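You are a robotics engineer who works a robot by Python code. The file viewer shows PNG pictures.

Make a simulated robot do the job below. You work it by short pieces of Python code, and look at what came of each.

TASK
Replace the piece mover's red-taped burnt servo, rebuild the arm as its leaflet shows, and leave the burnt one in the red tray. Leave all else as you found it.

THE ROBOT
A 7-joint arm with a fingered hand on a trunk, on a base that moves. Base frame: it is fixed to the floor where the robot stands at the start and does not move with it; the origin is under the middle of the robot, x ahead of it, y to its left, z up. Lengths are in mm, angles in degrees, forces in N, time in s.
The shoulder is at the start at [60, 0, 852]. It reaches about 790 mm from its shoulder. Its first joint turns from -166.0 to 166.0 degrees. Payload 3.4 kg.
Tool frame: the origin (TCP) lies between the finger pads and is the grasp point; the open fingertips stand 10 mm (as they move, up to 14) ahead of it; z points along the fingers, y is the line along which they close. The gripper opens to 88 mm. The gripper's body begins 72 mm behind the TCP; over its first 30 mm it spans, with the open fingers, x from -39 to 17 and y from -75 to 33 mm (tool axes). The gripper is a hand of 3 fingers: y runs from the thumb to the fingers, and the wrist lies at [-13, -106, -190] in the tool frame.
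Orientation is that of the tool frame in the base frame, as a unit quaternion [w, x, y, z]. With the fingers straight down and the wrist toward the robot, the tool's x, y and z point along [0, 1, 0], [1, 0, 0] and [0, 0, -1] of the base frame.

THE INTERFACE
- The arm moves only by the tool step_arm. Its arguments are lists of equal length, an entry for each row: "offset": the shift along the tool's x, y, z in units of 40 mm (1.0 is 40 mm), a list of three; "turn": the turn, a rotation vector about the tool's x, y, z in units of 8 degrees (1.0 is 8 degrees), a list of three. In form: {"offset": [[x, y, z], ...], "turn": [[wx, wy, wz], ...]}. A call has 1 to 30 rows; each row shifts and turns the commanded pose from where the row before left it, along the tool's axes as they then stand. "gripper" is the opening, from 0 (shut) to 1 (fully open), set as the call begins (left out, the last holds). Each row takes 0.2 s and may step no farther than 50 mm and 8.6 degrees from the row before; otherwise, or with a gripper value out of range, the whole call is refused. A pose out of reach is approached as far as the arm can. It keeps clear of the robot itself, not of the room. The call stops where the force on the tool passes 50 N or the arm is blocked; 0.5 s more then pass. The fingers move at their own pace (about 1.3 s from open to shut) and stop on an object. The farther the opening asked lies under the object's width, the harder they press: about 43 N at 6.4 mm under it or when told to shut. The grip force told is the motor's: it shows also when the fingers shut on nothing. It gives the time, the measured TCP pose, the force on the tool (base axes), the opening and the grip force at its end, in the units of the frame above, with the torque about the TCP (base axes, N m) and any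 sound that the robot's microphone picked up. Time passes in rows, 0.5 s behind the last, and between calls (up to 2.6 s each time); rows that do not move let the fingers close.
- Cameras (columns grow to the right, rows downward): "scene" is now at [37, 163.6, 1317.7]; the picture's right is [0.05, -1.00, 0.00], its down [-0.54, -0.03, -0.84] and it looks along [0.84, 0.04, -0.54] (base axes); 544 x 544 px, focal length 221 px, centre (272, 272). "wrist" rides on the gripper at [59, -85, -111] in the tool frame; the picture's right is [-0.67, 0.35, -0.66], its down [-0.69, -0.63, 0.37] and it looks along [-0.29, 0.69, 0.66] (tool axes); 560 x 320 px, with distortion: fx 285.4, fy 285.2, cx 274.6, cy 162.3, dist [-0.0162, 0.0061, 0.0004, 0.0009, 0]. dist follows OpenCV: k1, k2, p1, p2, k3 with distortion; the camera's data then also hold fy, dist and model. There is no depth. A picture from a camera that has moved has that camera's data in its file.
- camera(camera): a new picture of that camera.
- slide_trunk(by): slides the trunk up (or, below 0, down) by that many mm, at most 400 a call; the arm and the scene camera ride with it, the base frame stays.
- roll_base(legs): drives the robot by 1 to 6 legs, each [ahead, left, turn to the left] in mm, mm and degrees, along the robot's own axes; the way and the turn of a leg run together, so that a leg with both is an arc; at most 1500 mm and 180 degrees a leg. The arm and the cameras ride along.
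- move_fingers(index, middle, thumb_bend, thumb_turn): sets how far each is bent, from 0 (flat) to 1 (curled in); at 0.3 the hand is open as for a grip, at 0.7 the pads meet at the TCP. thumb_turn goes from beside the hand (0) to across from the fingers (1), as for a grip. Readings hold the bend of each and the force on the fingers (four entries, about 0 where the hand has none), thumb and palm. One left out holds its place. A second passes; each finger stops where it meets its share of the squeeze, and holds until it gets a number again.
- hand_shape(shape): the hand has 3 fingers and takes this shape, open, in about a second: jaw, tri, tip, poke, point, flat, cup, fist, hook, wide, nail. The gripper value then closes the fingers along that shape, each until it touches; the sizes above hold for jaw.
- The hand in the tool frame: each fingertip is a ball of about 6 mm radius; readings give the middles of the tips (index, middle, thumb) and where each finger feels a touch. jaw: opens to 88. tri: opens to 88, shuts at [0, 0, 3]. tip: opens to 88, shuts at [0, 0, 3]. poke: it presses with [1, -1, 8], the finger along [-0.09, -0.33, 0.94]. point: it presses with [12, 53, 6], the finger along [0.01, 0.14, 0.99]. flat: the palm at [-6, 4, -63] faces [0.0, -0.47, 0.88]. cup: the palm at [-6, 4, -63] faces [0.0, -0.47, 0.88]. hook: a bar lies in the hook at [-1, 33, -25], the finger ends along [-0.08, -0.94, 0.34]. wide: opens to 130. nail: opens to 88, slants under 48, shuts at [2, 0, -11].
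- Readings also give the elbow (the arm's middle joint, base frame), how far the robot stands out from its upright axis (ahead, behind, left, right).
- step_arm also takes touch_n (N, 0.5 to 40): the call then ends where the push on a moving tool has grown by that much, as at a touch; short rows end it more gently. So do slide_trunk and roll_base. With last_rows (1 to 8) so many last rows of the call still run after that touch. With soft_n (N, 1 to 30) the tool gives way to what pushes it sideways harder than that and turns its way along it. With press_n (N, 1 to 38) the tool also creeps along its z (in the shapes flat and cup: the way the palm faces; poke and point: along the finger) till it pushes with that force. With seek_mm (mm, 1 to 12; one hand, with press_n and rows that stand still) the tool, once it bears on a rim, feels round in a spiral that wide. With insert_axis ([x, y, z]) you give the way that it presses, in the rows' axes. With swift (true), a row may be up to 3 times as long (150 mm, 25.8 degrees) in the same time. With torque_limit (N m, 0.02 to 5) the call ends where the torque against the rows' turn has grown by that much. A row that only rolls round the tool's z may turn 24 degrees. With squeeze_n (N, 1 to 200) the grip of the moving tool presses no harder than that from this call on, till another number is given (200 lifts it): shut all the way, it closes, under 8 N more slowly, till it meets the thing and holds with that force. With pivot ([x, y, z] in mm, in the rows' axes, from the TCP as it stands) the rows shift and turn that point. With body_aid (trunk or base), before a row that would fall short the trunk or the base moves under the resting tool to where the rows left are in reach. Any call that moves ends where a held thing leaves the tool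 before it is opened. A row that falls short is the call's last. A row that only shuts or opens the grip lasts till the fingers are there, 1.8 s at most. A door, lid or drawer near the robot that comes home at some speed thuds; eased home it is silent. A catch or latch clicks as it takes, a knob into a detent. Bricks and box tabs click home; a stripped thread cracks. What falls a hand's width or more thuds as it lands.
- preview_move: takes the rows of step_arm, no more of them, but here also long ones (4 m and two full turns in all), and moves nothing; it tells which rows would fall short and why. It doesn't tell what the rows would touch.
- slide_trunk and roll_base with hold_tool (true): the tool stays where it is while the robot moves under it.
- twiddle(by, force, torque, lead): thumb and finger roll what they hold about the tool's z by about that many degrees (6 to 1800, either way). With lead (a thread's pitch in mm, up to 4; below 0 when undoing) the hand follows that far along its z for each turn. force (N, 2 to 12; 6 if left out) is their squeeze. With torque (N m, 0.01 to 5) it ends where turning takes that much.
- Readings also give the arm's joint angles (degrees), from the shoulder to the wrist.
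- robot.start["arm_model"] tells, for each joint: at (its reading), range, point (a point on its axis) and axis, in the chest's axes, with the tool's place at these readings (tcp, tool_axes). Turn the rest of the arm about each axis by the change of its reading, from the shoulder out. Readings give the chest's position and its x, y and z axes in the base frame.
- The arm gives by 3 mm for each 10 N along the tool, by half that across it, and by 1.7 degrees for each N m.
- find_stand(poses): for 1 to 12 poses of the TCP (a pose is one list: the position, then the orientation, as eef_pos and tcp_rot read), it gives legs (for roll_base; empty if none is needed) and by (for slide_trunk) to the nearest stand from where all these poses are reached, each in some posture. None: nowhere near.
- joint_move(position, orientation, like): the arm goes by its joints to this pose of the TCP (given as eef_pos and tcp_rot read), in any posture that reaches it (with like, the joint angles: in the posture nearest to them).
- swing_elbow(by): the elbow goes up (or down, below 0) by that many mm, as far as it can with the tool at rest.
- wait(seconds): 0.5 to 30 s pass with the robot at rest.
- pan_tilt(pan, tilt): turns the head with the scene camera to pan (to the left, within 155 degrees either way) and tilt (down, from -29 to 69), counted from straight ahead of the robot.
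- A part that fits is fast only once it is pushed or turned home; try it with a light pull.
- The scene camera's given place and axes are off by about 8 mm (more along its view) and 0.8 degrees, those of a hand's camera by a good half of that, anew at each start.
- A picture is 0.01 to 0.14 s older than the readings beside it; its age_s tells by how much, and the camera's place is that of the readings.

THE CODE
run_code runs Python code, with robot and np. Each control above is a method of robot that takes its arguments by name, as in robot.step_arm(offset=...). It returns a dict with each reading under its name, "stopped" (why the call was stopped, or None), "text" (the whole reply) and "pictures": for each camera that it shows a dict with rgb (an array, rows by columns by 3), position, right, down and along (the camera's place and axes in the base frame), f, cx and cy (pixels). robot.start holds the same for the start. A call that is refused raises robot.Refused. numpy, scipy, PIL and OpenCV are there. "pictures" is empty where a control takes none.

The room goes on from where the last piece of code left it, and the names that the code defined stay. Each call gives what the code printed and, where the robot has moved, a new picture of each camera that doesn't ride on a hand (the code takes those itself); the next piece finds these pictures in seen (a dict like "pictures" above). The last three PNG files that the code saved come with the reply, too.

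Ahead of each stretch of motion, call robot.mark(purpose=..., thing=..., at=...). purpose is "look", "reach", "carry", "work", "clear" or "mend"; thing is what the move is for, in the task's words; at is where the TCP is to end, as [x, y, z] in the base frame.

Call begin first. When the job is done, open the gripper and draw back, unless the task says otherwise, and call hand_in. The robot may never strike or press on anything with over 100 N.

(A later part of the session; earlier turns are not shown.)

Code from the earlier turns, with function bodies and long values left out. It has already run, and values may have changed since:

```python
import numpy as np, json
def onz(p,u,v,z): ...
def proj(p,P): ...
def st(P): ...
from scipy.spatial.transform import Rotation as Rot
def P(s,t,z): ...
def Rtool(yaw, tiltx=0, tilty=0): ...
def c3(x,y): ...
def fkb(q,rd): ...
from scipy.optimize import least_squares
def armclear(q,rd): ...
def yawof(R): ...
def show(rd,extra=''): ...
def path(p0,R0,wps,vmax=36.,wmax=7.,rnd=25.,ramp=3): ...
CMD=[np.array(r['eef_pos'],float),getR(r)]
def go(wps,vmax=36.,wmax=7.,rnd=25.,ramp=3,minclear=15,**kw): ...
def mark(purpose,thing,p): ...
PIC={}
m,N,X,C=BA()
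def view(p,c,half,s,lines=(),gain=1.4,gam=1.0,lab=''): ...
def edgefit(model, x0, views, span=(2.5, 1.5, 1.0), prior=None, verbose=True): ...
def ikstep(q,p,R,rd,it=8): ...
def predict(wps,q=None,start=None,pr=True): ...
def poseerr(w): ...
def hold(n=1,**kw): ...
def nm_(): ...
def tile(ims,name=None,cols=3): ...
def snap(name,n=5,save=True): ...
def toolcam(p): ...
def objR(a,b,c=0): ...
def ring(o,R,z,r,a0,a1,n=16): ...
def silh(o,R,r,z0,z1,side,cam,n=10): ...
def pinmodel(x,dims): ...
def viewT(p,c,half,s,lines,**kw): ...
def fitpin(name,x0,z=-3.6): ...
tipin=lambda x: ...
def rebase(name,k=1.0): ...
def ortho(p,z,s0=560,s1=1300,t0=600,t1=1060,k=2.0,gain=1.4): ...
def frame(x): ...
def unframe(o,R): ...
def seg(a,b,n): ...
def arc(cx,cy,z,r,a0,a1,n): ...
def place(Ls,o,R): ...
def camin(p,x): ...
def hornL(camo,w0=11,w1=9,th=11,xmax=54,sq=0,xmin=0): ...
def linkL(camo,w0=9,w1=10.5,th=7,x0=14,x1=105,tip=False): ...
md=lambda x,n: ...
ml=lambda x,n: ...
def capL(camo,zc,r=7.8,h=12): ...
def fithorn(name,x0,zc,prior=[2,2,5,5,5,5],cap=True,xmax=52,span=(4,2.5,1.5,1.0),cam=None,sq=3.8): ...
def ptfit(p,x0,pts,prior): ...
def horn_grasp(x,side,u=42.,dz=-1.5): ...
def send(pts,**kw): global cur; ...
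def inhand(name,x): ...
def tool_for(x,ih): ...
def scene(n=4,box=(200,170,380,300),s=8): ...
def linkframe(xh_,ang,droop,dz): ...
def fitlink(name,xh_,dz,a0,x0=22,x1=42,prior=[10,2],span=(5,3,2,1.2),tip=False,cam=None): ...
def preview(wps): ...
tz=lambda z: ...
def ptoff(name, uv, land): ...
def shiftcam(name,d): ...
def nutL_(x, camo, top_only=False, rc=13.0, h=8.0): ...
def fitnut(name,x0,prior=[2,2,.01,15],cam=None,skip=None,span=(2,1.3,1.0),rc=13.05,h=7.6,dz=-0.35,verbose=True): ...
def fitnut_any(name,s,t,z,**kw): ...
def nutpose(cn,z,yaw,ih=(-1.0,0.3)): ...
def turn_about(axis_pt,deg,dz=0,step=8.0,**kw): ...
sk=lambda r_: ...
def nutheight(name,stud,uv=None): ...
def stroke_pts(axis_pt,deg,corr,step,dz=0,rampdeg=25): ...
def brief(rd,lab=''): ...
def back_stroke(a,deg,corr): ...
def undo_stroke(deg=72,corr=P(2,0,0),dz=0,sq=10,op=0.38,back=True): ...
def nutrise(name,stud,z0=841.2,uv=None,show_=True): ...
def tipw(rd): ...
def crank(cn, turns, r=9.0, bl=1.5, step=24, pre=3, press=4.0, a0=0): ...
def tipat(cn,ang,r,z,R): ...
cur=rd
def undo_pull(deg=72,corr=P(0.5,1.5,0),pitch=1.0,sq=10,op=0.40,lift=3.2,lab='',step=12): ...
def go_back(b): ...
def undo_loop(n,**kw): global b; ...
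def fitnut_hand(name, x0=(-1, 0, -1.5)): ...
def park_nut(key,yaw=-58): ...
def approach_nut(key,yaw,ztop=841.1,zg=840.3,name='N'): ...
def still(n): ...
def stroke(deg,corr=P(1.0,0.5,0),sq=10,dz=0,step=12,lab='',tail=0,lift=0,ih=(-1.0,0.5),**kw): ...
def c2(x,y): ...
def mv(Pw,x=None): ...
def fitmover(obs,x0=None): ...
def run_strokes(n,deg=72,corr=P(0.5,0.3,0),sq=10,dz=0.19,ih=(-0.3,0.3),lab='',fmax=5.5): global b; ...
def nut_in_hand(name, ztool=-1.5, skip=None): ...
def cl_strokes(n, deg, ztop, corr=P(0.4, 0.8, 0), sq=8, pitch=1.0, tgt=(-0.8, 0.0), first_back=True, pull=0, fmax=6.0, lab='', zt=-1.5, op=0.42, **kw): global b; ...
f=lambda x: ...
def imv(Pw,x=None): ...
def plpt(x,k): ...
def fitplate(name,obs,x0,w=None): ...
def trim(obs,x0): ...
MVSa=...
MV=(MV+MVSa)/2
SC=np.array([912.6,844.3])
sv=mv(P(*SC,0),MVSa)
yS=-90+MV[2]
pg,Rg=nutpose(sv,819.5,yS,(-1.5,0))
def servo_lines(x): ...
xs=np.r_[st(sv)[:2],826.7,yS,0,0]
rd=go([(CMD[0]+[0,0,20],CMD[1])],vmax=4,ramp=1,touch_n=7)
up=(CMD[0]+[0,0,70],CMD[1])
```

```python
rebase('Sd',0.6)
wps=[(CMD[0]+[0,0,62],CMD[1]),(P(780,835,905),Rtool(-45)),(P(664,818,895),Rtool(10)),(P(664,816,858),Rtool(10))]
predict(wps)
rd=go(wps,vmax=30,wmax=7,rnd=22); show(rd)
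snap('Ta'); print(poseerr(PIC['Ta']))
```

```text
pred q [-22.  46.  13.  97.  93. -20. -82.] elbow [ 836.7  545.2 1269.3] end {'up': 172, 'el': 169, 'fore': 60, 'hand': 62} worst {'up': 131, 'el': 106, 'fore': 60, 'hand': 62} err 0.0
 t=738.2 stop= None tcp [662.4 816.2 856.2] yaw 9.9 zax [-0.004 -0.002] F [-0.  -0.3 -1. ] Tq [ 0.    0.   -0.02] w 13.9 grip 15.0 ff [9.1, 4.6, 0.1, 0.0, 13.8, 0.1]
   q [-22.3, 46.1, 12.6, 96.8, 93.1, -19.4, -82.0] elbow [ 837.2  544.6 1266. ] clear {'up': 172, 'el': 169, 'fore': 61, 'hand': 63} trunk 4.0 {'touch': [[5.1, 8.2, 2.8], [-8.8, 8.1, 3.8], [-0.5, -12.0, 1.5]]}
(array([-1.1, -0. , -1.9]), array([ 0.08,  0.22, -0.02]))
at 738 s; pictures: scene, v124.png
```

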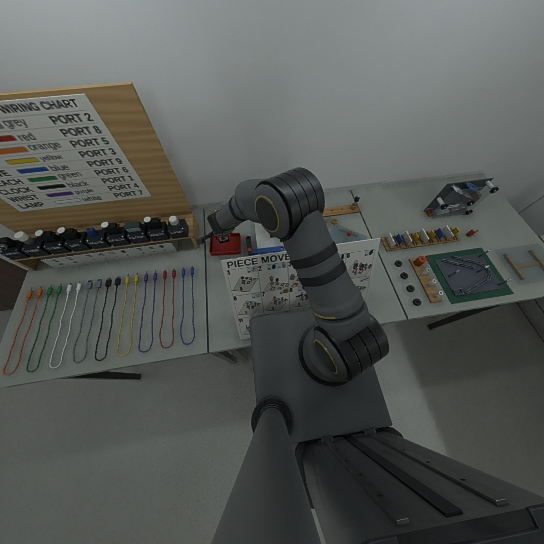

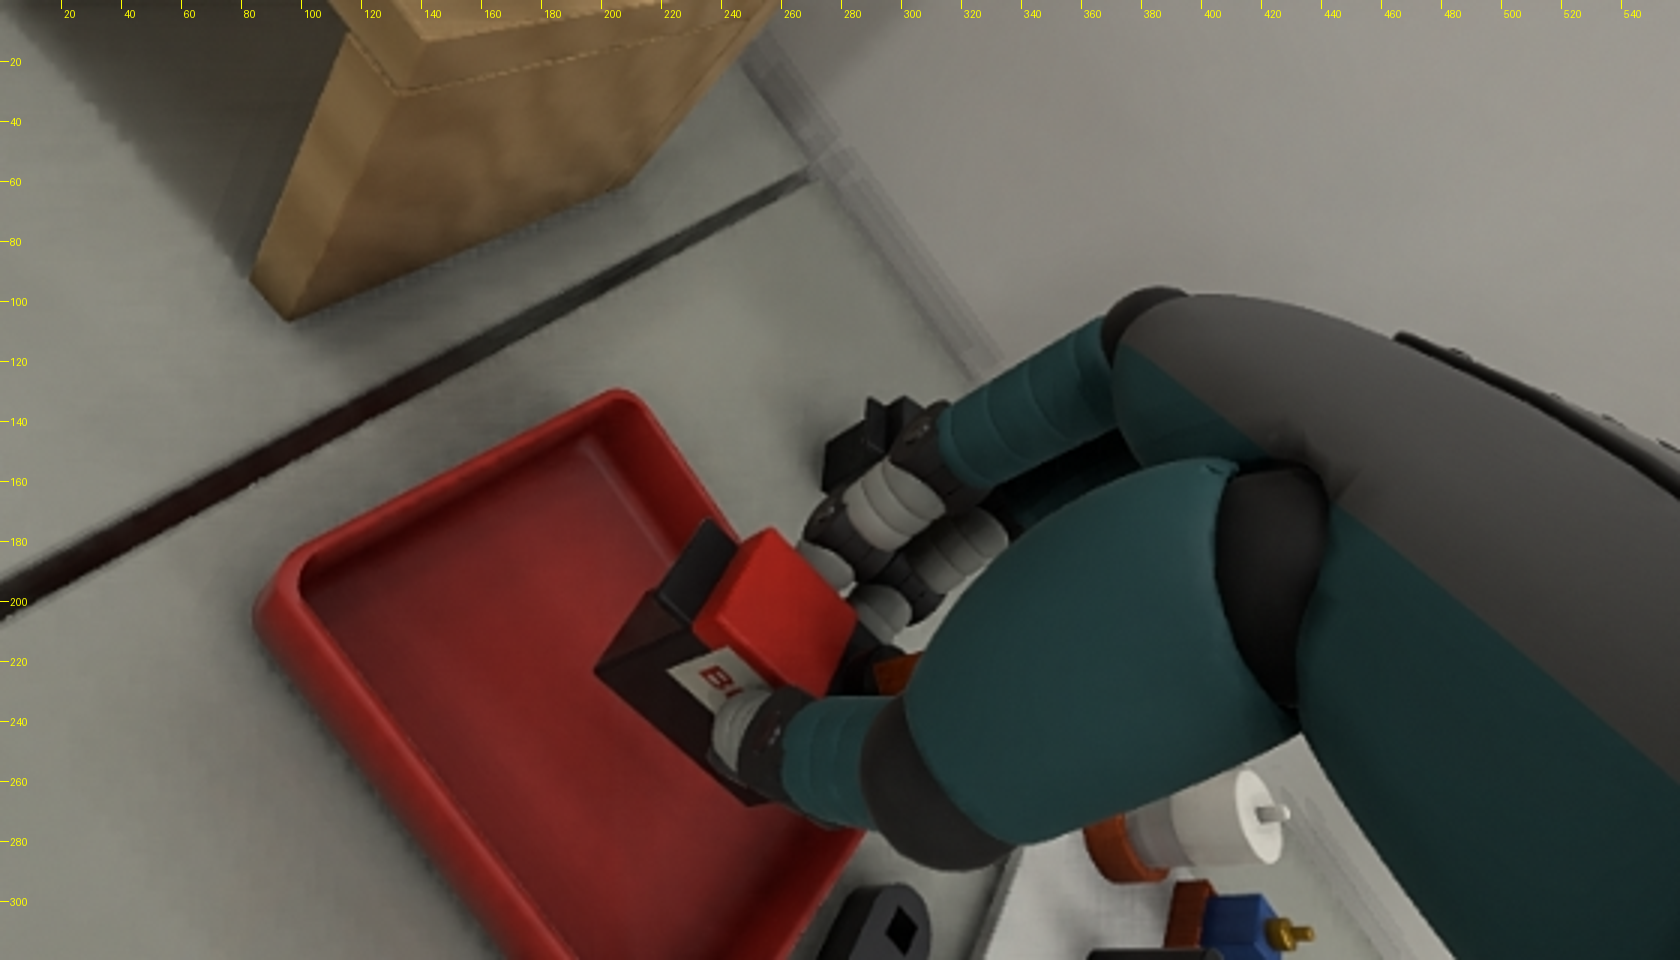

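```python
c=C['Ta']; print([st(onz(c,*c3(*uv),z)) for uv,z in(((620,390),803),((285,560),803),((290,320),781),((630,183),781),((585,440),785),((823,490),781))])
rebase('Ta',0.7)
rd=go([(P(663,815,824),CMD[1])],vmax=10,ramp=2)
rd=go([(P(663,815,808),CMD[1])],vmax=2.5,ramp=1,touch_n=2); show(rd)
snap('Tb')
```

```text
[array([607. , 867.2, 803. ]), array([599.7, 785.7, 803. ]), array([555.2, 826.5, 781. ]), array([554.2, 942.6, 781. ]), array([610.8, 863.8, 785. ]), array([665.8, 927.3, 781. ])]
 t=741.5 stop= stopped in row 7: the force on the tool changed by as much as was asked; the commanded pose now lies on the row's line, as far along as the tool got tcp [661.9 814.8 814.2] yaw 9.9 zax [-0.003  0.001] F [-0.4 -0.2 -0.2] Tq [ 0.01 -0.01  0.06] w 14.0 grip 15.4 ff [9.4, 4.9, 0.1, 0.0, 14.1, 0.0]
   q [-24.9, 52.8, 9.6, 94.3, 80.4, -18.3, -68.0] elbow [ 821.   557.1 1242.8] clear {'up': 158, 'el': 141, 'fore': 45, 'hand': 68} trunk 5.0 {'touch': [[4.8, 7.7, 3.2], [-8.7, 8.1, 3.5], [-0.1, -11.8, 1.8]]}
at 742 s; pictures: scene, v125.png
```

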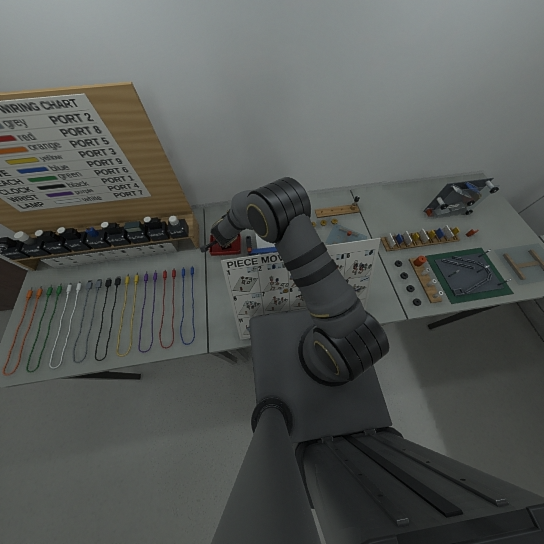

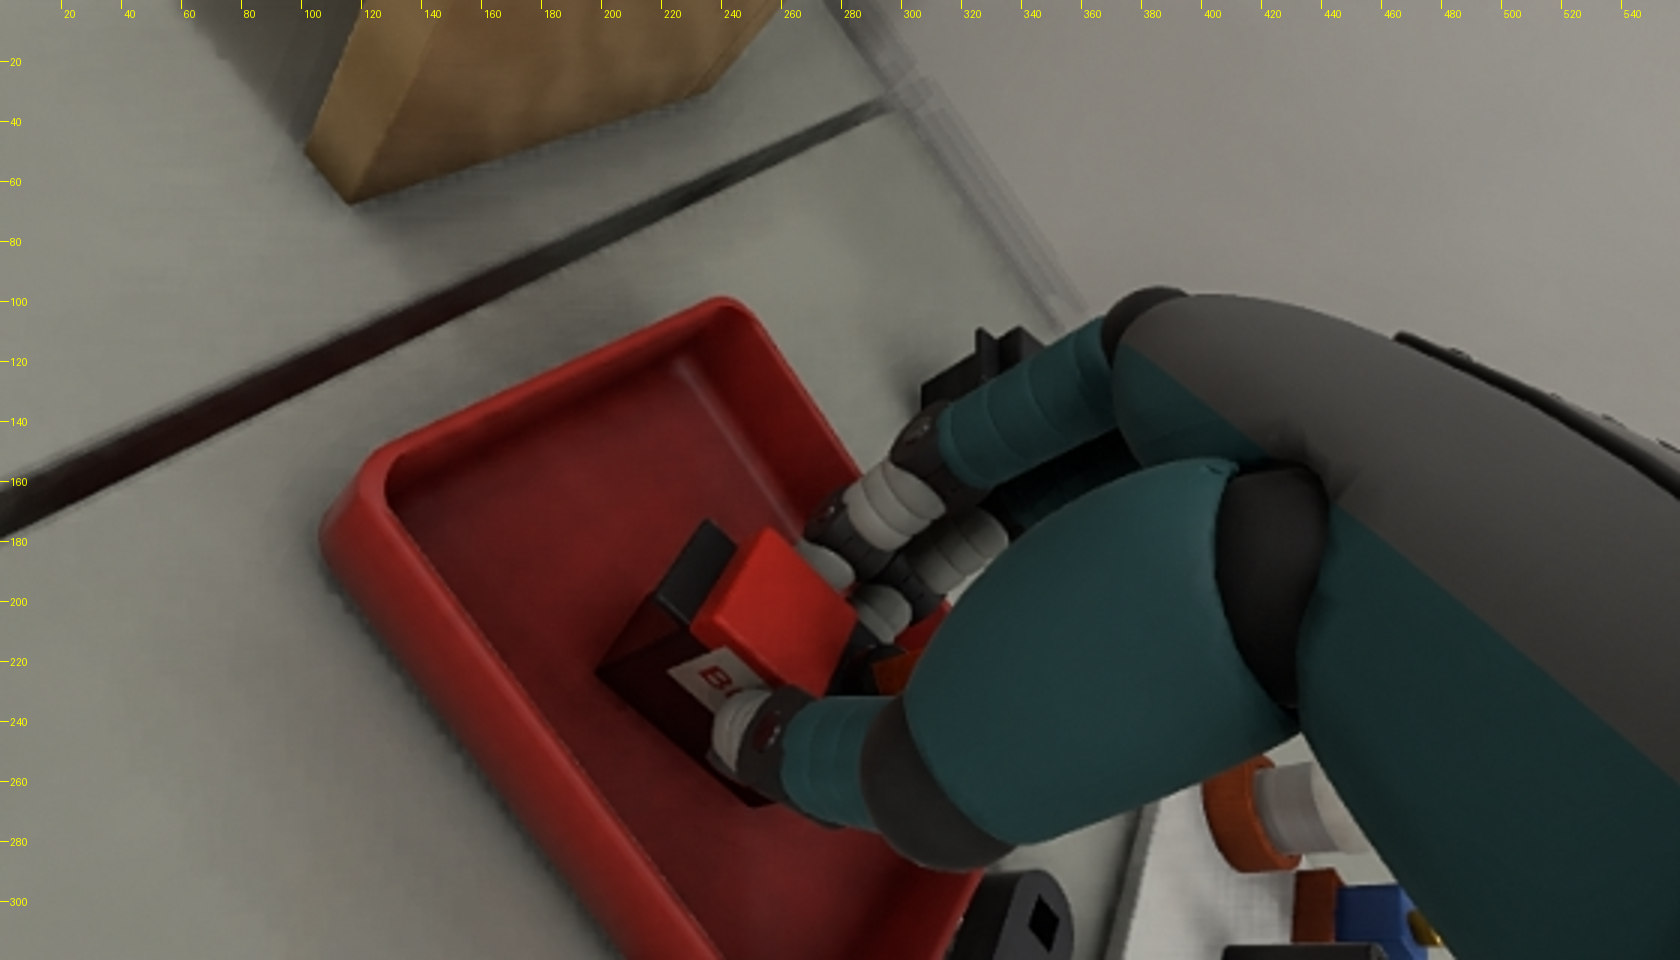

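```python
rd=send([(CMD[0]+[0,0,-0.6],CMD[1].copy())])
mark('clear','the burnt servo',CMD[0]+[0,0,60])
rd=hold(1,gripper=0.40); brief(rd); snap('Tc',save=False)
def svpt(x,l): o,R=frame(x); return o+R@np.array(l,float)
def fitservo(obs,x0,prior=(.02,.02,.3,.02,2,2)):
    f=lambda x:np.concatenate([proj(C[n],svpt(x,l))[0]-uv for n,l,uv in obs]+[(x-x0)*np.array(prior)])
    s=least_squares(f,x0); print('servo',s.x.round(1),'res',s.fun[:-6].round(1)); return s.x
xsp=fitservo([('Ta',(-20,-10,-37),c3(823,490)),('Ta',(-20,10,-37),c3(826,442)),('Ta',(-20,10,0),c3(905,398)),('Ta',(-27,8.8,-8),c3(870,399)),('Tb',(-20,10,-37),c3(922,386)),('Tb',(-20,10,0),c3(1020,327)),('Tb',(-27,8.8,-8),c3(979,329))],np.array([678,945,818.5,30,0,0.]))
tile([view(C[k],st(svpt(xsp,(0,0,-10))),45,6,servo_lines(xsp),gam=.55,gain=1.8) for k in('Ta','Tc','F4')])
tile([view(C['Tc'],(250,215),70,6,[],gam=.7)])
```

```text
t=743.3 None [663.8 814.7 813.4] yaw 10 F [-0.4  0.6 -1.7] Tz -0.01 w 34.2 tips [[5.0, 24.0, 4.0], [-9.0, 24.0, 3.0], [-1.0, -25.0, 2.0]] q [-25.0, 53.0, 10.0, 94.0, 80.0, -18.0, -68.0]
servo [678.2 946.4 816.4  31.2   0.1  -0.1] res [-0.7  0.9  0.   0.1  0.5 -1.5  0.5 -0.6 -0.5  0.2 -0.1 -0.   0.4  0.8]
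at 743 s; pictures: scene, v126.png, v127.png
```

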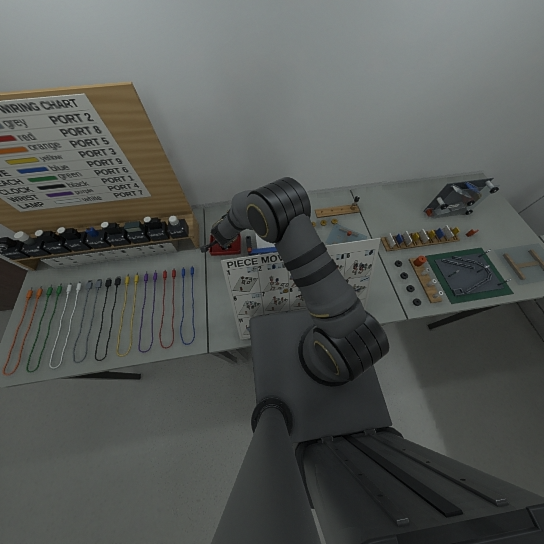

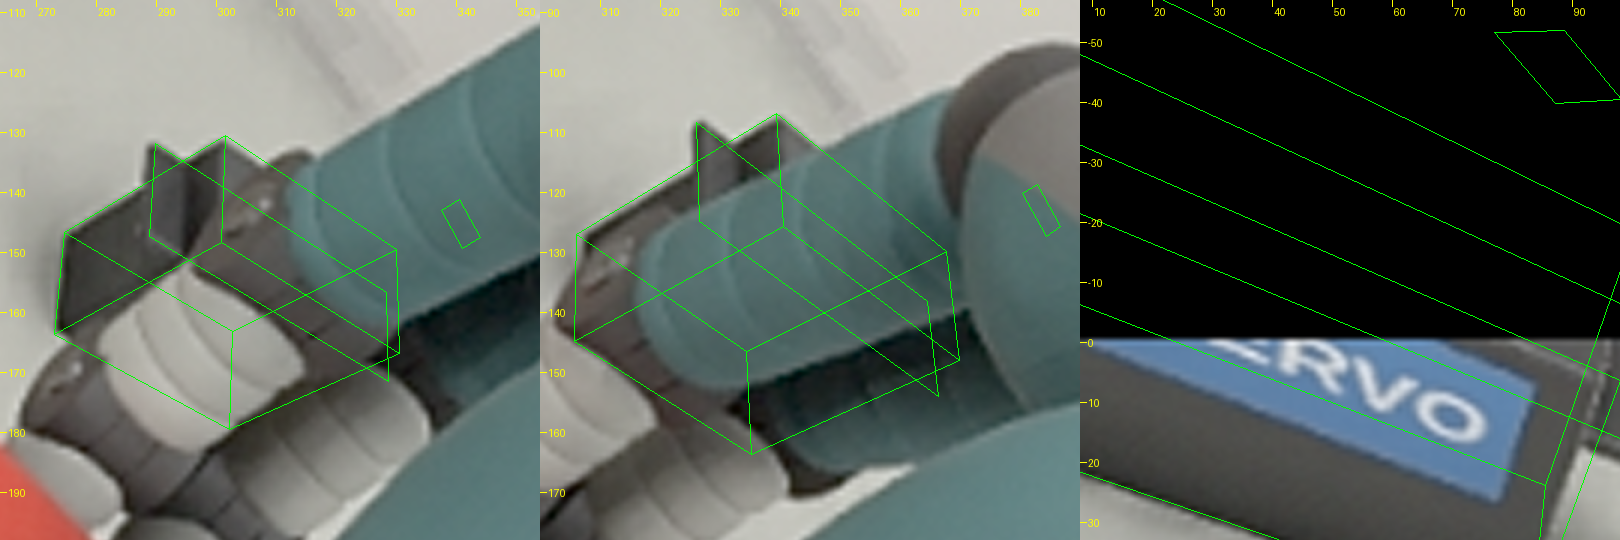

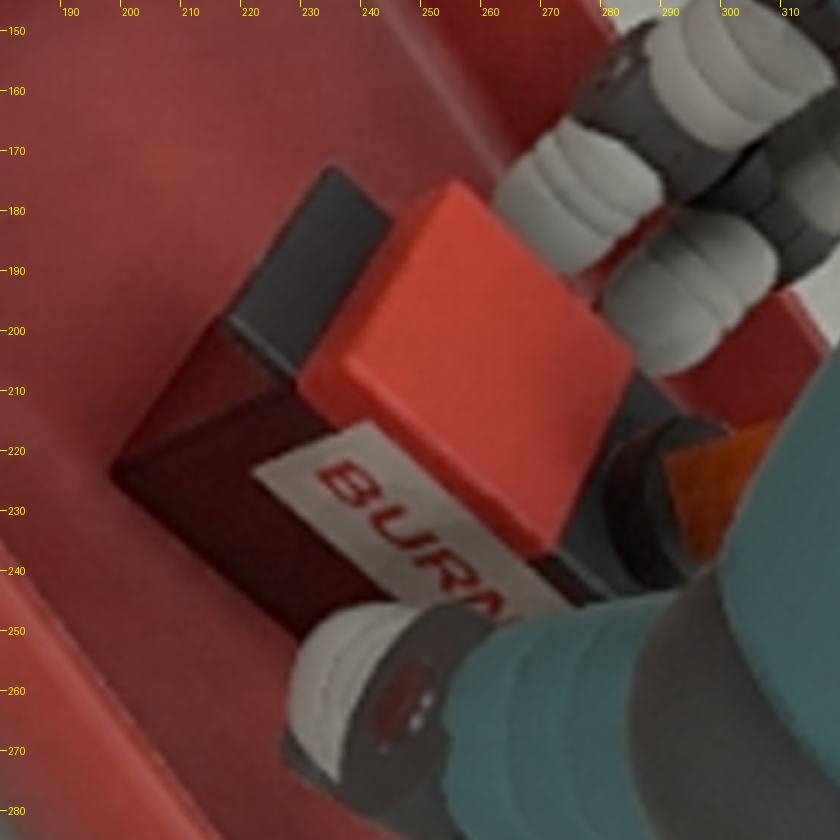

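```python
am=robot.start['arm_model']; print(am['range'])
rebase('Tc',0.6)
def trace(wps,q=None,start=None,every=3):
    q=cur['joint angles'] if q is None else q; s0=CMD if start is None else start
    for i,(p,R) in enumerate(path(s0[0],s0[1],wps,15,4)):
        q=ikstep(q,p,R,cur,3)
        if i%every==0: print('   ',st(p),'%.0f'%yawof(R),q.round(0),min(armclear(q,cur).values()))
    print('   end',q.round(0),armclear(q,cur)); return q
sp=P(678,945.5,0)
for name,wps in {'a':[(CMD[0]+[0,0,48],CMD[1]),(P(675,830,866),Rtool(31)),(sp+[0,0,866],Rtool(31)),(sp+[0,0,811],Rtool(31))],
                 'b':[(CMD[0]+[0,0,48],CMD[1]),(P(690,830,866),Rtool(42)),(P(690,890,866),Rtool(42)),(sp+[0,0,866],Rtool(31)),(sp+[0,0,811],Rtool(31))]}.items():
    print(name); trace(wps); preview(wps)
```

```text
[[-164.0, 164.0], [-84.0, 118.0], [-147.0, 147.0], [2.0, 147.0], [-164.0, 164.0], [-115.0, 115.0], [-172.0, 172.0]]
a
    [663.  814.8 817. ] 10 [-25.  52.  10.  95.  80. -18. -68.] 44
    [663.5 815.4 849.8] 10 [-24.  47.  11.  97.  90. -19. -78.] 56
    [668.4 821.5 863.6] 19 [-19.  45.  13.  97.  93. -12. -92.] 71
    [674.1 835.5 865.6] 31 [  -5.   49.   26.   94.  105.  -10. -124.] 91
    [676.1 873.6 866. ] 31 [   2.   58.   36.   83.  112.  -18. -141.] 108
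    [677.3 917.4 866. ] 31 [   4.   69.   44.   67.  117.  -26. -157.] 78
    [678.  944.1 849. ] 31 [   1.   78.   48.   53.  119.  -30. -167.] 40
    [678.  945.5 814.4] 31 [  -1.   83.   47.   48.  119.  -28. -168.] 17
   end [  -1.   84.   47.   48.  119.  -28. -168.] {'up': 50, 'el': 14, 'fore': 61, 'hand': 213}
every row is in reach
fingertips at the last pose, as now bent (base frame): [[1148.0, 220.0, 806.0], [1162.0, 217.0, 806.0], [1141.0, 172.0, 808.0]]
b
    [663.  814.8 817. ] 10 [-25.  52.  10.  95.  80. -18. -68.] 44
    [663.8 815.2 849.7] 10 [-24.  47.  11.  97.  90. -19. -78.] 56
    [670.8 819.2 862.9] 19 [-19.  45.  12.  98.  91. -12. -89.] 69
    [680.6 824.7 864.5] 31 [  -8.   46.   21.   98.  100.   -7. -116.] 83
    [688.6 837.1 865.8] 42 [  13.   57.   45.   93.  111.  -15. -154.] 98
    [689.7 875.3 866. ] 42 [  14.   67.   51.   81.  115.  -23. -166.] 91
    [683.9 918.3 866. ] 36 [   8.   73.   51.   66.  117.  -28. -168.] 65
    [678.3 944.2 848.9] 31 [   2.   79.   49.   53.  117.  -30. -166.] 38
    [678.  945.5 814.4] 31 [   0.   84.   49.   48.  116.  -28. -167.] 15
   end [  -0.   84.   49.   48.  116.  -28. -168.] {'up': 48, 'el': 12, 'fore': 60, 'hand': 213}
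every row is in reach
fingertips at the last pose, as now bent (base frame): [[1148.0, 220.0, 806.0], [1162.0, 217.0, 806.0], [1141.0, 172.0, 808.0]]
at 743 s; pictures: scene
```

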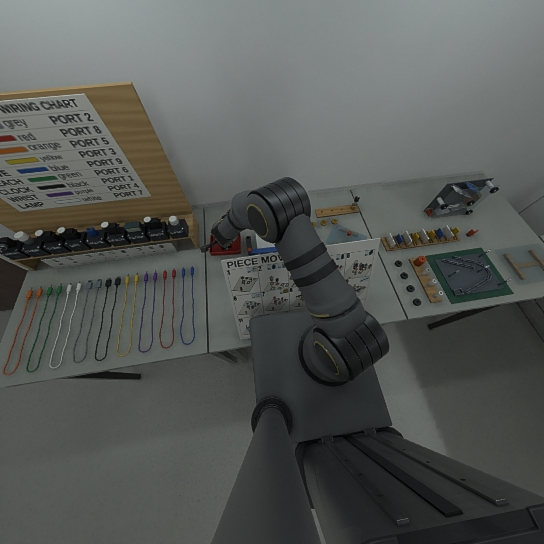

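```python
def iksolve(p,R,q0,j3=0.):
    def f(q):
        p0,R0,_=fkb(q,cur); return np.r_[p-p0,200*Rot.from_matrix(R@R0.T).as_rotvec(),(q[2]-j3)*0.5]
    s=least_squares(f,q0); return s.x
pA=(P(663,816,872),Rtool(12)); qA=predict([(CMD[0]+[0,0,40],CMD[1]),pA])
pB=(sp+[0,0,868],Rtool(31)); qB=iksolve(*pB,[-22,66,0,62,5,28,5]); print(qB.round(1),armclear(qB,cur))
qC=iksolve(sp+[0,0,811],Rtool(31),qB); print(qC.round(1),armclear(qC,cur))
for u in np.linspace(0,1,9):
    q=qA+(qB-qA)*u; p,R,pts=fkb(q,cur); print(st(p),'yaw %.0f'%yawof(R),'tilt',st(R[:,2]*100)[:2],'cam',st(p+R@np.array([59,-85,-111])),armclear(q,cur))
```

```text
pred q [-21.  44.  14.  98.  96. -19. -87.] elbow [ 841.   541.2 1278.2] end {'up': 176, 'el': 178, 'fore': 67, 'hand': 64} worst {'up': 159, 'el': 144, 'fore': 45, 'hand': 61} err 0.0
[-19.8  66.7  -0.   53.5  17.4  24.3 -25.4] {'up': 113, 'el': 79, 'fore': 107, 'hand': 210}
[-19.8  75.7   0.   47.9  20.   21.1 -28.2] {'up': 82, 'el': 38, 'fore': 74, 'hand': 213}
[663. 816. 872.] yaw 12 tilt [ 0. -0.] cam [623.  720.6 983. ] {'up': 176, 'el': 178, 'fore': 67, 'hand': 64}
[648.1 849.6 881.3] yaw 14 tilt [-7.5  6.7] cam [620.7 745.2 987.9] {'up': 170, 'el': 166, 'fore': 82, 'hand': 87}
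[636.6 876.2 888.8] yaw 17 tilt [-13.6  10.7] cam [621.1 765.8 991.7] {'up': 164, 'el': 154, 'fore': 94, 'hand': 109}
[629.3 896.4 893.4] yaw 21 tilt [-17.8  12.1] cam [624.1 782.9 993.9] {'up': 157, 'el': 141, 'fore': 102, 'hand': 129}
[627.  911.4 894.2] yaw 24 tilt [-19.6  11.5] cam [629.6 797.3 994.1] {'up': 149, 'el': 129, 'fore': 108, 'hand': 148}
[630.3 922.5 891.1] yaw 27 tilt [-18.7   9.4] cam [637.4 809.7 992.4] {'up': 141, 'el': 117, 'fore': 112, 'hand': 166}
[639.8 931.  884.9] yaw 29 tilt [-15.    6.4] cam [647.1 821.  989.1] {'up': 132, 'el': 104, 'fore': 112, 'hand': 182}
[655.8 938.3 876.6] yaw 31 tilt [-8.7  3.1] cam [658.5 831.7 984.5] {'up': 123, 'el': 91, 'fore': 111, 'hand': 197}
[678.  945.5 868. ] yaw 31 tilt [ 0. -0.] cam [671.2 842.3 979. ] {'up': 113, 'el': 79, 'fore': 107, 'hand': 210}
at 743 s; pictures: none, as the robot has not moved
```

```python
def quat(R): x,y,z,w=Rot.from_matrix(R).as_quat(); return [float(w),float(x),float(y),float(z)]
rd=go([(CMD[0]+[0,0,58],CMD[1])],vmax=18,ramp=2); brief(rd)
mark('reach','the spare servo',sp+[0,0,811])
try:
    rd=robot.joint_move(position=[float(v) for v in pB[0]],orientation=quat(pB[1]),like=[float(v) for v in qB]); cur=rd; CMD[:]=[pB[0].copy(),pB[1].copy()]; show(rd)
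except robot.Refused as e: print('refused',e)
snap('Ua'); print(poseerr(PIC['Ua']))
```

```text
t=744.8 None [661.9 812.8 872.5] yaw 10 F [-0.3  0.   1.1] Tz -0.03 w 34.3 tips [[5.0, 24.0, 4.0], [-9.0, 24.0, 3.0], [-1.0, -25.0, 2.0]] q [-21.0, 44.0, 14.0, 98.0, 97.0, -20.0, -86.0]
 t=746.8 stop= None tcp [677.3 945.6 868.3] yaw 31.1 zax [-0.002 -0.001] F [ 0.6 -0.6 -0.4] Tq [-0.01 -0.01 -0.02] w 34.3 grip 0.0 ff [0.0, 0.0, 0.0, 0.0, 0.0, 0.0]
   q [-19.4, 67.0, 0.4, 52.7, 16.7, 24.9, -25.1] elbow [ 838.1  591.4 1182.6] clear {'up': 111, 'el': 77, 'fore': 107, 'hand': 212} trunk 5.0 {}
(array([-0. ,  1.3, -0.1]), array([-0.02,  0.07,  0.16]))
at 747 s; pictures: scene, v128.png
```

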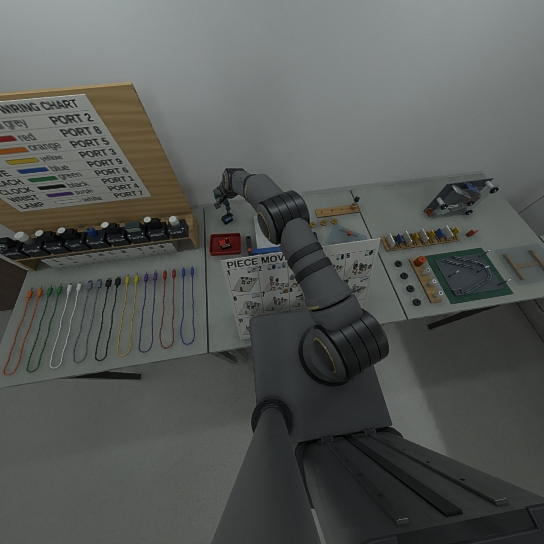

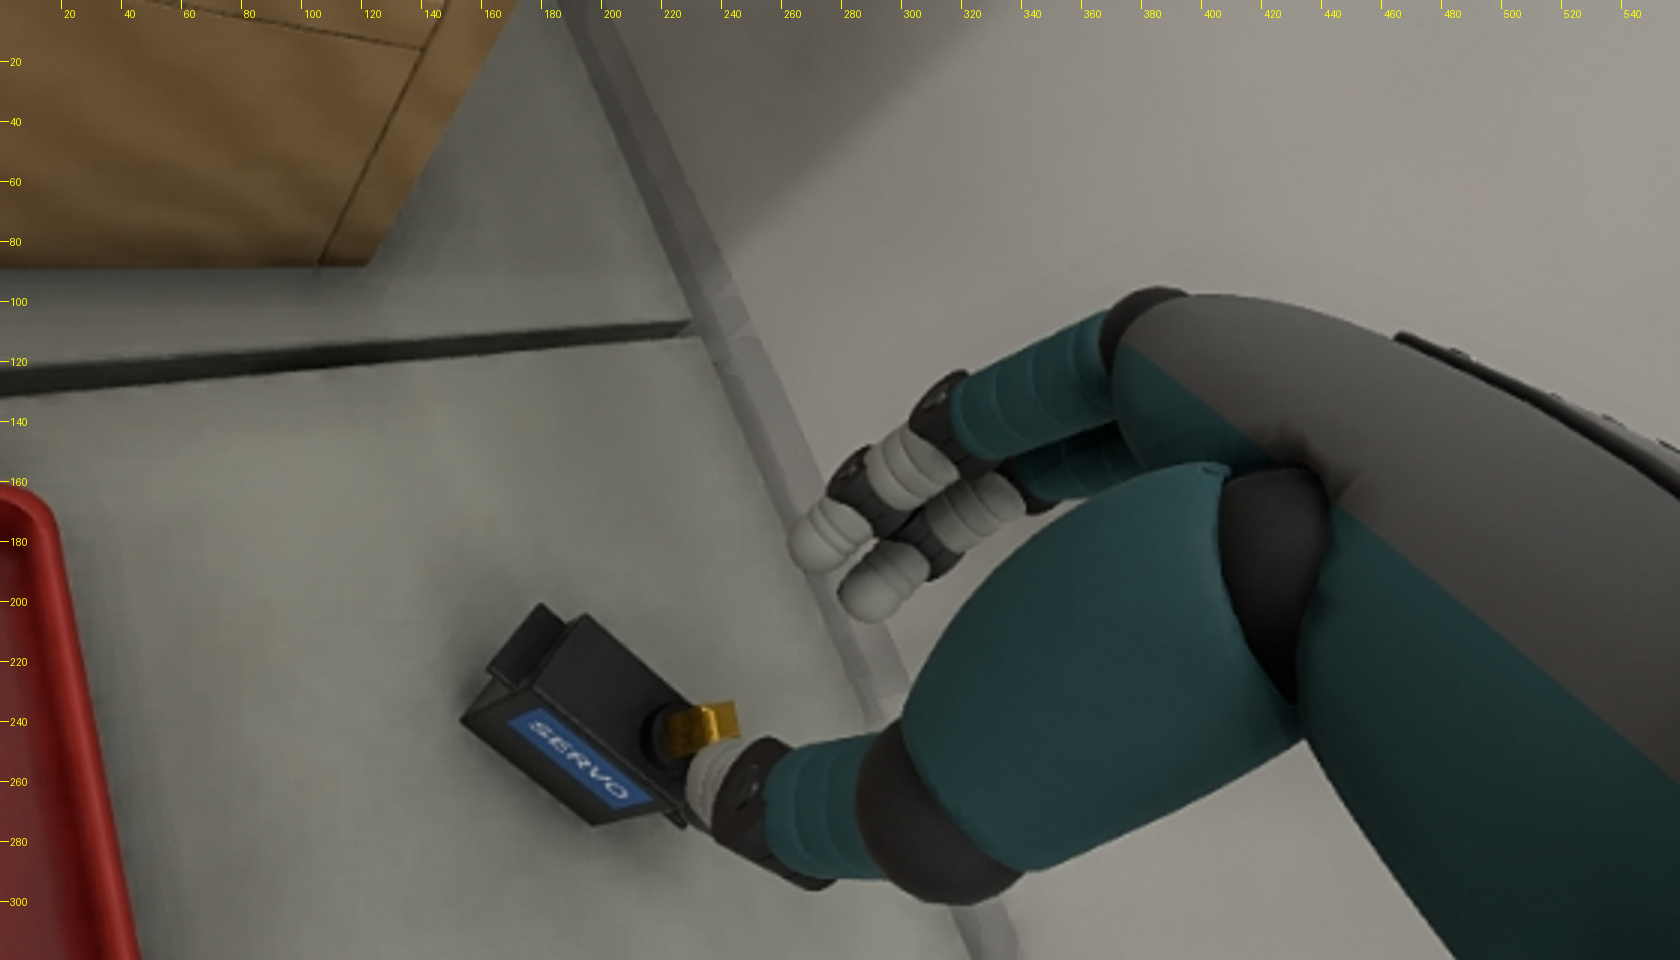

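```python
def servo_edges(x,n=None,which=None):
    o,R=frame(x); S=lambda a,b_,k=8:o+seg(a,b_,k)@R.T
    E={'topfar':S((-18,10,0),(4,10,0)),'bot':S((-18,-10,-37),(18,-10,-37),12),'vback':S((-20,10,-1),(-20,10,-6),3),'earend':S((-27,7,-8),(-27,-7,-8)),'earfar':S((-26,8.8,-8),(-22,8.8,-8),4),'vfront':S((20,-10,-35),(20,-10,-12)),'botback':S((-20,-9,-37),(-20,-2,-37),5)}
    return [v for k,v in E.items() if which is None or k in which]
xsp=fitservo([('Ua',(-20,-10,-37),c3(460,719)),('Ua',(20,-10,-37),c3(594,827)),('Ua',(-20,10,0),c3(587,613)),('Ua',(-27,8.8,-8),c3(541,602)),('Ua',(-27,-8.8,-8),c3(488,668)),('Ua',(-20,-10,0),c3(533,688))],xsp,prior=(.02,.02,.5,.02,2,2))
x2=edgefit(servo_edges,xsp,{'Ua':C['Ua']},prior=[3,3,.7,5,.1,.1])
tile([view(C['Ua'],(200,240),55,9,servo_lines(x2),gam=.5,gain=2)])
```

```text
servo [677.  946.6 815.4  30.9   0.3   0. ] res [-0.6  0.9  0.2  0.   0.4 -0.9  0.3  0.3  0.5  0.1 -0.6 -0.3]
fit [676.66 947.4  812.55  30.1    0.38  -0.33] n 54 med 0.24
at 747 s; pictures: v129.png
```

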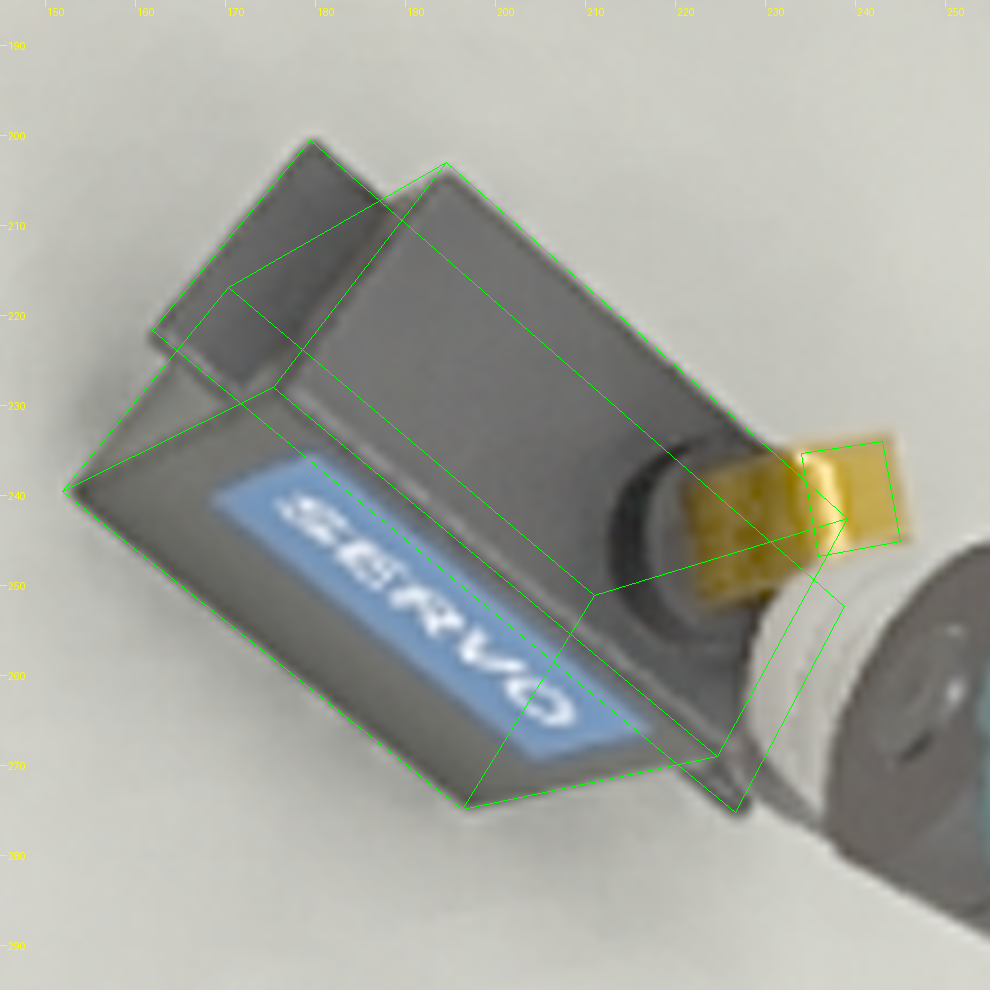

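```python
x2=edgefit(servo_edges,np.r_[677.3,944.8,817.3,30.5,0,0],{'Ua':C['Ua']},prior=[3,3,.01,5,.01,.01])
rebase('Ua',0.7); sp=P(x2[0],x2[1],0)
pg,Rg=nutpose(sp,811,x2[3],(-2.0,0)); predict([(pg+[0,0,35],Rg),(pg,Rg)])
rd=go([(pg+[0,0,38],Rg),(pg+[0,0,14],Rg)],vmax=12,ramp=2); show(rd)
if min(armclear(rd['joint angles'],rd).values())>38:
    rd=go([(pg,Rg)],vmax=5,ramp=1,touch_n=3); show(rd)
snap('Ub',save=False); print(poseerr(PIC['Ub']))
x3=edgefit(lambda x,n:servo_edges(x,n,('topfar','vback','earend','earfar','botback')),x2,{'Ub':C['Ub']},prior=[3,3,.01,2,.01,.01],span=(4,2.5,1.2)); print(inhand('Ub',x3)[0])
tile([view(C['Ub'],(250,225),70,7,servo_lines(x3),gam=.5,gain=2)])
```

```text
fit [676.58 945.73 817.3   31.73   0.    -0.  ] n 44 med 0.24
pred q [-19.  76.   2.  48.  17.  21. -27.] elbow [ 836.2  600.1 1143.8] end {'up': 81, 'el': 38, 'fore': 74, 'hand': 213} worst {'up': 81, 'el': 38, 'fore': 74, 'hand': 210} err 0.0
 t=748.4 stop= None tcp [673.9 945.8 824.2] yaw 31.6 zax [ 0.002 -0.003] F [-0.4 -1.2 -0.2] Tq [ 0.01 -0.    0.  ] w 34.3 grip 0.1 ff [0.0, 0.1, 0.1, 0.1, 0.1, 0.0]
   q [-19.3, 73.8, 1.5, 48.6, 16.7, 22.4, -26.4] elbow [ 837.4  593.9 1152.4] clear {'up': 88, 'el': 47, 'fore': 82, 'hand': 212} trunk 5.0 {}
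 t=749.8 stop= None tcp [675.5 944.6 812.1] yaw 31.6 zax [ 0.003 -0.   ] F [-0.1 -0.5  0.5] Tq [ 0.01 -0.02 -0.02] w 34.3 grip 0.0 ff [0.0, 0.0, 0.0, 0.0, 0.0, 0.0]
   q [-19.1, 76.2, 1.9, 46.9, 16.6, 21.6, -26.8] elbow [ 835.8  598.7 1141.3] clear {'up': 80, 'el': 36, 'fore': 73, 'hand': 214} trunk 5.0 {}
(array([0.7, 0.5, 0.7]), array([-0.12, -0.04, -0.12]))
fit [677.81 944.81 817.3   28.98   0.    -0.  ] n 33 med 0.39
[-1.73875603 -1.47679366 -5.6446188 ]
at 750 s; pictures: scene, v130.png
```

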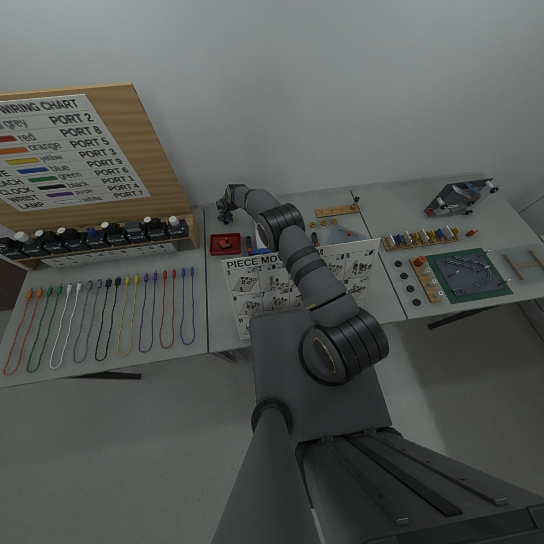

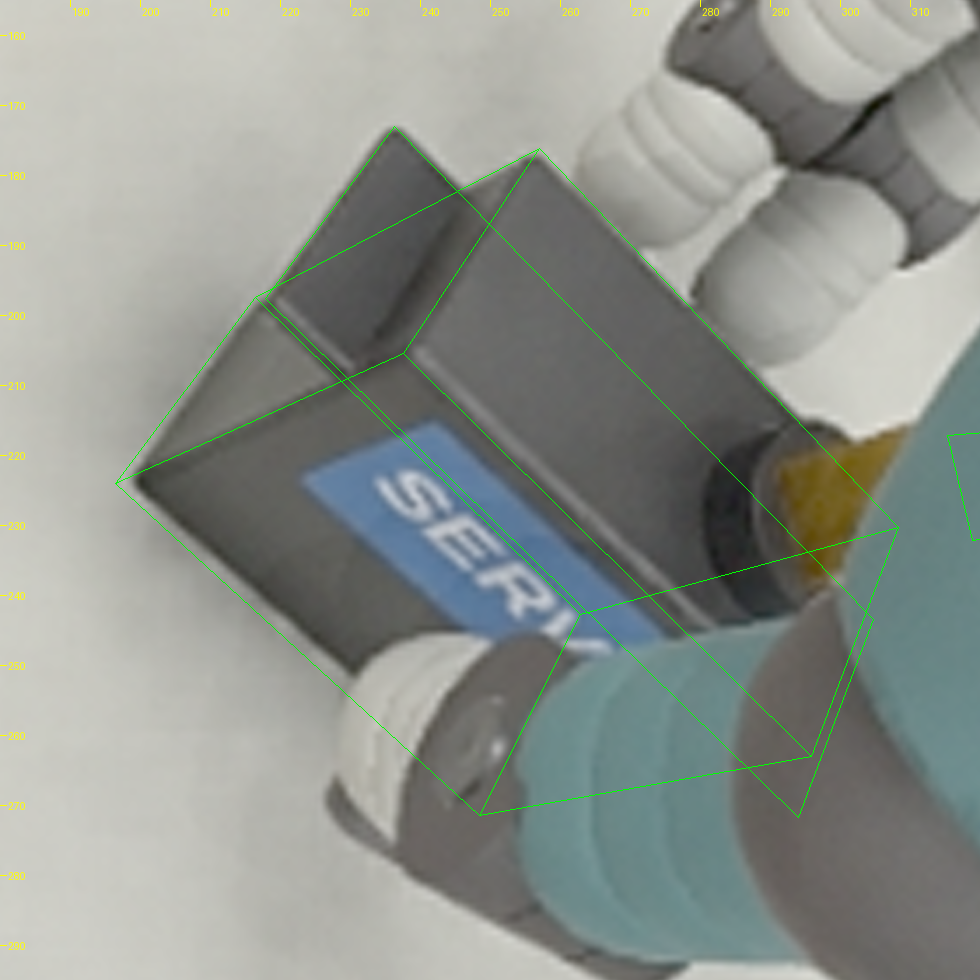

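```python
rd=hold(1,gripper=0.0,squeeze_n=15); brief(rd); print(rd['finger forces'])
if rd['finger forces'][4]<9: rd=hold(2); print(rd['finger forces'])
snap('Uc',save=False); rebase('Uc',0.6)
sv=mv(P(*SC,0)); pI,RI=nutpose(sv,819.5,yS,(-1.6,-1.0))
mark('carry','the spare servo, into the right pocket',pI)
wps=[(CMD[0]+[0,0,75],CMD[1]),(P(730,890,905),Rtool(0)),(P(830,850,908),Rtool(-60)),(pI+[0,0,85],RI),(pI+[0,0,32],RI)]
trace(wps,every=4); preview(wps)
```

```text
t=751.2 None [675.6 944.6 811.6] yaw 32 F [ 0.3 -0.6 -0.3] Tz -0.01 w 15.3 tips [[4.0, 12.0, 3.0], [-9.0, 13.0, 4.0], [-0.0, -17.0, 2.0]] q [-19.0, 76.0, 2.0, 47.0, 17.0, 22.0, -27.0]
[9.0, 4.3, 0.1, 0.1, 13.1, 0.1]
    [675.3 944.9 814.6] 32 [-19.  75.   2.  48.  17.  21. -27.] 41
    [675.6 944.6 865.7] 32 [-19.  67.   1.  53.  16.  24. -26.] 77
    [693.6 926.6 892.4] 21 [-26.  56.  -8.  68.  17.  19. -13.] 124
    [721.  899.2 901.8] 5 [-40.  50. -25.  82.  19.  16.   7.] 116
    [747.8 882.9 905.5] -11 [-53.  52. -41.  88.  21.  19.  25.] 102
    [774.3 872.3 906.3] -27 [-60.  57. -52.  89.  23.  27.  41.] 91
    [800.7 861.7 907.1] -42 [-64.  63. -59.  88.  25.  36.  55.] 83
    [828.5 851.9 907.7] -58 [-63.  67. -63.  86.  26.  47.  67.] 79
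    [870.1 850.3 906.4] -74 [-58.  71. -66.  81.  27.  56.  77.] 78
    [910.3 850.6 898.7] -90 [-50.  75. -67.  74.  29.  66.  87.] 72
    [916.4 850.6 855. ] -91 [-48.  80. -64.  72.  31.  63.  89.] 47
   end [-48.  80. -64.  72.  31.  63.  89.] {'up': 100, 'el': 46, 'fore': 45, 'hand': 187}
every row is in reach
fingertips at the last pose, as now bent (base frame): [[1260.0, -47.0, 848.0], [1250.0, -56.0, 848.0], [1237.0, -29.0, 849.0]]
at 751 s; pictures: scene
```

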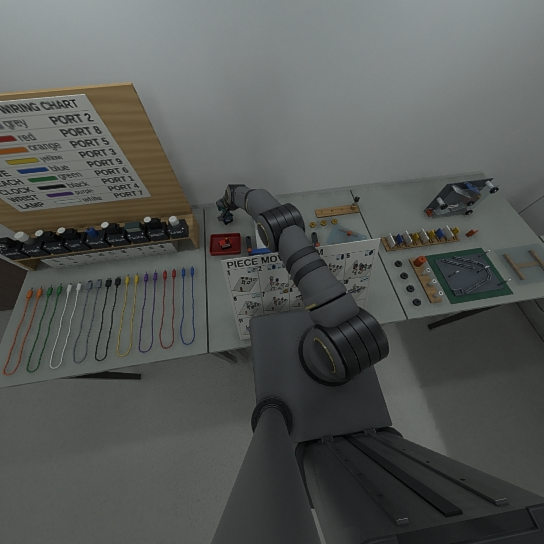

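```python
pA=(CMD[0]+[0,0,85],CMD[1]); qA=predict([pA])
pB=(pI+[0,0,85],RI); qB=iksolve(*pB,[-12,53,0,72,-42,70,125]); print(qB.round(1),armclear(qB,cur))
qC=iksolve(pI,RI,qB); print(qC.round(1),armclear(qC,cur))
for u in np.linspace(0,1,11):
    q=qA+(qB-qA)*u; p,R,pts=fkb(q,cur); print(st(p),'yaw %.0f'%yawof(R),'tilt',st(R[:,2]*100)[:2],'bottom',st(p+R@np.array([0,0,31])),armclear(q,cur))
```

```text
pred q [-20.  63.   0.  55.  16.  27. -25.] elbow [ 837.9  587.  1200. ] end {'up': 125, 'el': 94, 'fore': 122, 'hand': 213} worst {'up': 84, 'el': 42, 'fore': 77, 'hand': 210} err 0.0
[-13.3  51.7   0.   73.8 -38.7  69.4 122.3] {'up': 155, 'el': 142, 'fore': 141, 'hand': 192}
[-13.3  63.7  -0.   69.5 -40.9  63.4 127.7] {'up': 120, 'el': 91, 'fore': 101, 'hand': 189}
[675.3 944.9 896.1] yaw 32 tilt [ 0.1 -0.1] bottom [675.4 944.9 865.1] {'up': 125, 'el': 94, 'fore': 122, 'hand': 213}
[690.2 928.8 888.6] yaw 23 tilt [ -3.3 -12.7] bottom [689.2 924.8 857.9] {'up': 128, 'el': 99, 'fore': 125, 'hand': 212}
[707.3 914.  882.8] yaw 12 tilt [ -7.1 -23. ] bottom [705.1 906.9 852.7] {'up': 131, 'el': 104, 'fore': 127, 'hand': 211}
[726.5 900.8 878.4] yaw 1 tilt [-11.2 -30.3] bottom [723.  891.4 849.1] {'up': 135, 'el': 109, 'fore': 130, 'hand': 209}
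[747.8 889.4 875.6] yaw -12 tilt [-15.3 -34.4] bottom [743.  878.8 846.9] {'up': 138, 'el': 114, 'fore': 132, 'hand': 207}
[771.2 879.7 874.3] yaw -26 tilt [-18.8 -35.1] bottom [765.4 868.9 845.9] {'up': 141, 'el': 119, 'fore': 134, 'hand': 205}
[796.8 871.7 874.9] yaw -40 tilt [-20.8 -32.7] bottom [790.3 861.6 846.3] {'up': 144, 'el': 123, 'fore': 136, 'hand': 203}
[824.4 865.  877.7] yaw -54 tilt [-20.5 -27.4] bottom [818.  856.5 848.5] {'up': 147, 'el': 128, 'fore': 137, 'hand': 201}
[853.9 859.5 883.1] yaw -67 tilt [-17.2 -19.8] bottom [848.6 853.4 853.2] {'up': 150, 'el': 133, 'fore': 139, 'hand': 198}
[884.8 854.8 891.9] yaw -79 tilt [-10.3 -10.4] bottom [881.6 851.6 861.2] {'up': 152, 'el': 138, 'fore': 140, 'hand': 195}
[916.4 850.6 904.5] yaw -91 tilt [-0. -0.] bottom [916.4 850.6 873.5] {'up': 155, 'el': 142, 'fore': 141, 'hand': 192}
at 751 s; pictures: none, as the robot has not moved
```

```python
wps=[(CMD[0]+[0,0,75],CMD[1]),(P(730,965,912),Rtool(0)),(P(800,935,920),Rtool(-45)),(P(880,875,915),Rtool(-80)),(pI+[0,0,80],RI),(pI+[0,0,32],RI)]
trace(wps,every=4)
pA=(CMD[0]+[0,0,120],CMD[1]); qA=predict([pA])
pB=(pI+[0,0,115],RI); qB=iksolve(*pB,[-12,53,0,72,-42,70,125]); print(qB.round(1),armclear(qB,cur))
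for u in np.linspace(0,1,6):
    q=qA+(qB-qA)*u; p,R,pts=fkb(q,cur); print(st(p),'yaw %.0f'%yawof(R),'tilt',st(R[:,2]*100)[:2],'bottom',st(p+R@np.array([0,0,31])),armclear(q,cur))
```

```text
[675.3 944.9 814.6] 32 [-19.  75.   2.  48.  17.  21. -27.] 41
    [675.6 945.  865.9] 32 [-19.  67.   1.  53.  16.  24. -26.] 77
    [693.7 951.7 894.8] 21 [-24.  62.  -8.  57.  16.  25. -12.] 99
    [721.2 961.5 907.7] 5 [-31.  62. -23.  57.  16.  27.   9.] 101
    [746.9 957.8 913.9] -11 [-39.  63. -35.  60.  16.  31.  29.] 102
    [771.6 947.2 916.8] -27 [-44.  66. -45.  61.  16.  38.  46.] 98
    [797.1 935.6 919.3] -43 [-46.  68. -51.  60.  16.  47.  61.] 90
    [831.1 911.7 918.1] -59 [-48.  69. -55.  64.  17.  54.  72.] 90
    [867.6 884.3 915.6] -75 [-48.  69. -58.  68.  18.  61.  83.] 90
    [907.8 856.4 899.4] -89 [-47.  71. -60.  72.  20.  64.  91.] 84
    [916.4 850.6 855. ] -91 [-46.  75. -57.  72.  22.  61.  93.] 62
   end [-46.  76. -57.  72.  23.  61.  94.] {'up': 108, 'el': 59, 'fore': 60, 'hand': 187}
pred q [-20.  59.  -1.  55.  16.  30. -23.] elbow [ 838.7  580.4 1216.7] end {'up': 137, 'el': 111, 'fore': 139, 'hand': 218} worst {'up': 84, 'el': 42, 'fore': 77, 'hand': 210} err 0.0
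[-13.3  48.2  -0.   73.9 -38.   72.  120. ] {'up': 164, 'el': 157, 'fore': 155, 'hand': 196}
[675.3 944.9 931.1] yaw 32 tilt [ 0.1 -0.1] bottom [675.4 944.9 900.1] {'up': 137, 'el': 111, 'fore': 139, 'hand': 218}
[708.9 915.2 916.8] yaw 12 tilt [ -6.6 -22.5] bottom [706.9 908.2 886.6] {'up': 143, 'el': 121, 'fore': 144, 'hand': 218}
[750.1 891.3 908.8] yaw -12 tilt [-14.7 -33.6] bottom [745.5 880.9 879.9] {'up': 148, 'el': 130, 'fore': 149, 'hand': 215}
[798.9 873.7 907.3] yaw -40 tilt [-20.1 -31.8] bottom [792.7 863.8 878.6] {'up': 154, 'el': 139, 'fore': 152, 'hand': 211}
[855.2 860.9 914.6] yaw -67 tilt [-16.7 -19.1] bottom [850.  854.9 884.6] {'up': 159, 'el': 148, 'fore': 154, 'hand': 206}
[916.4 850.6 934.5] yaw -91 tilt [-0. -0.] bottom [916.4 850.6 903.5] {'up': 164, 'el': 157, 'fore': 155, 'hand': 196}
at 751 s; pictures: none, as the robot has not moved
```

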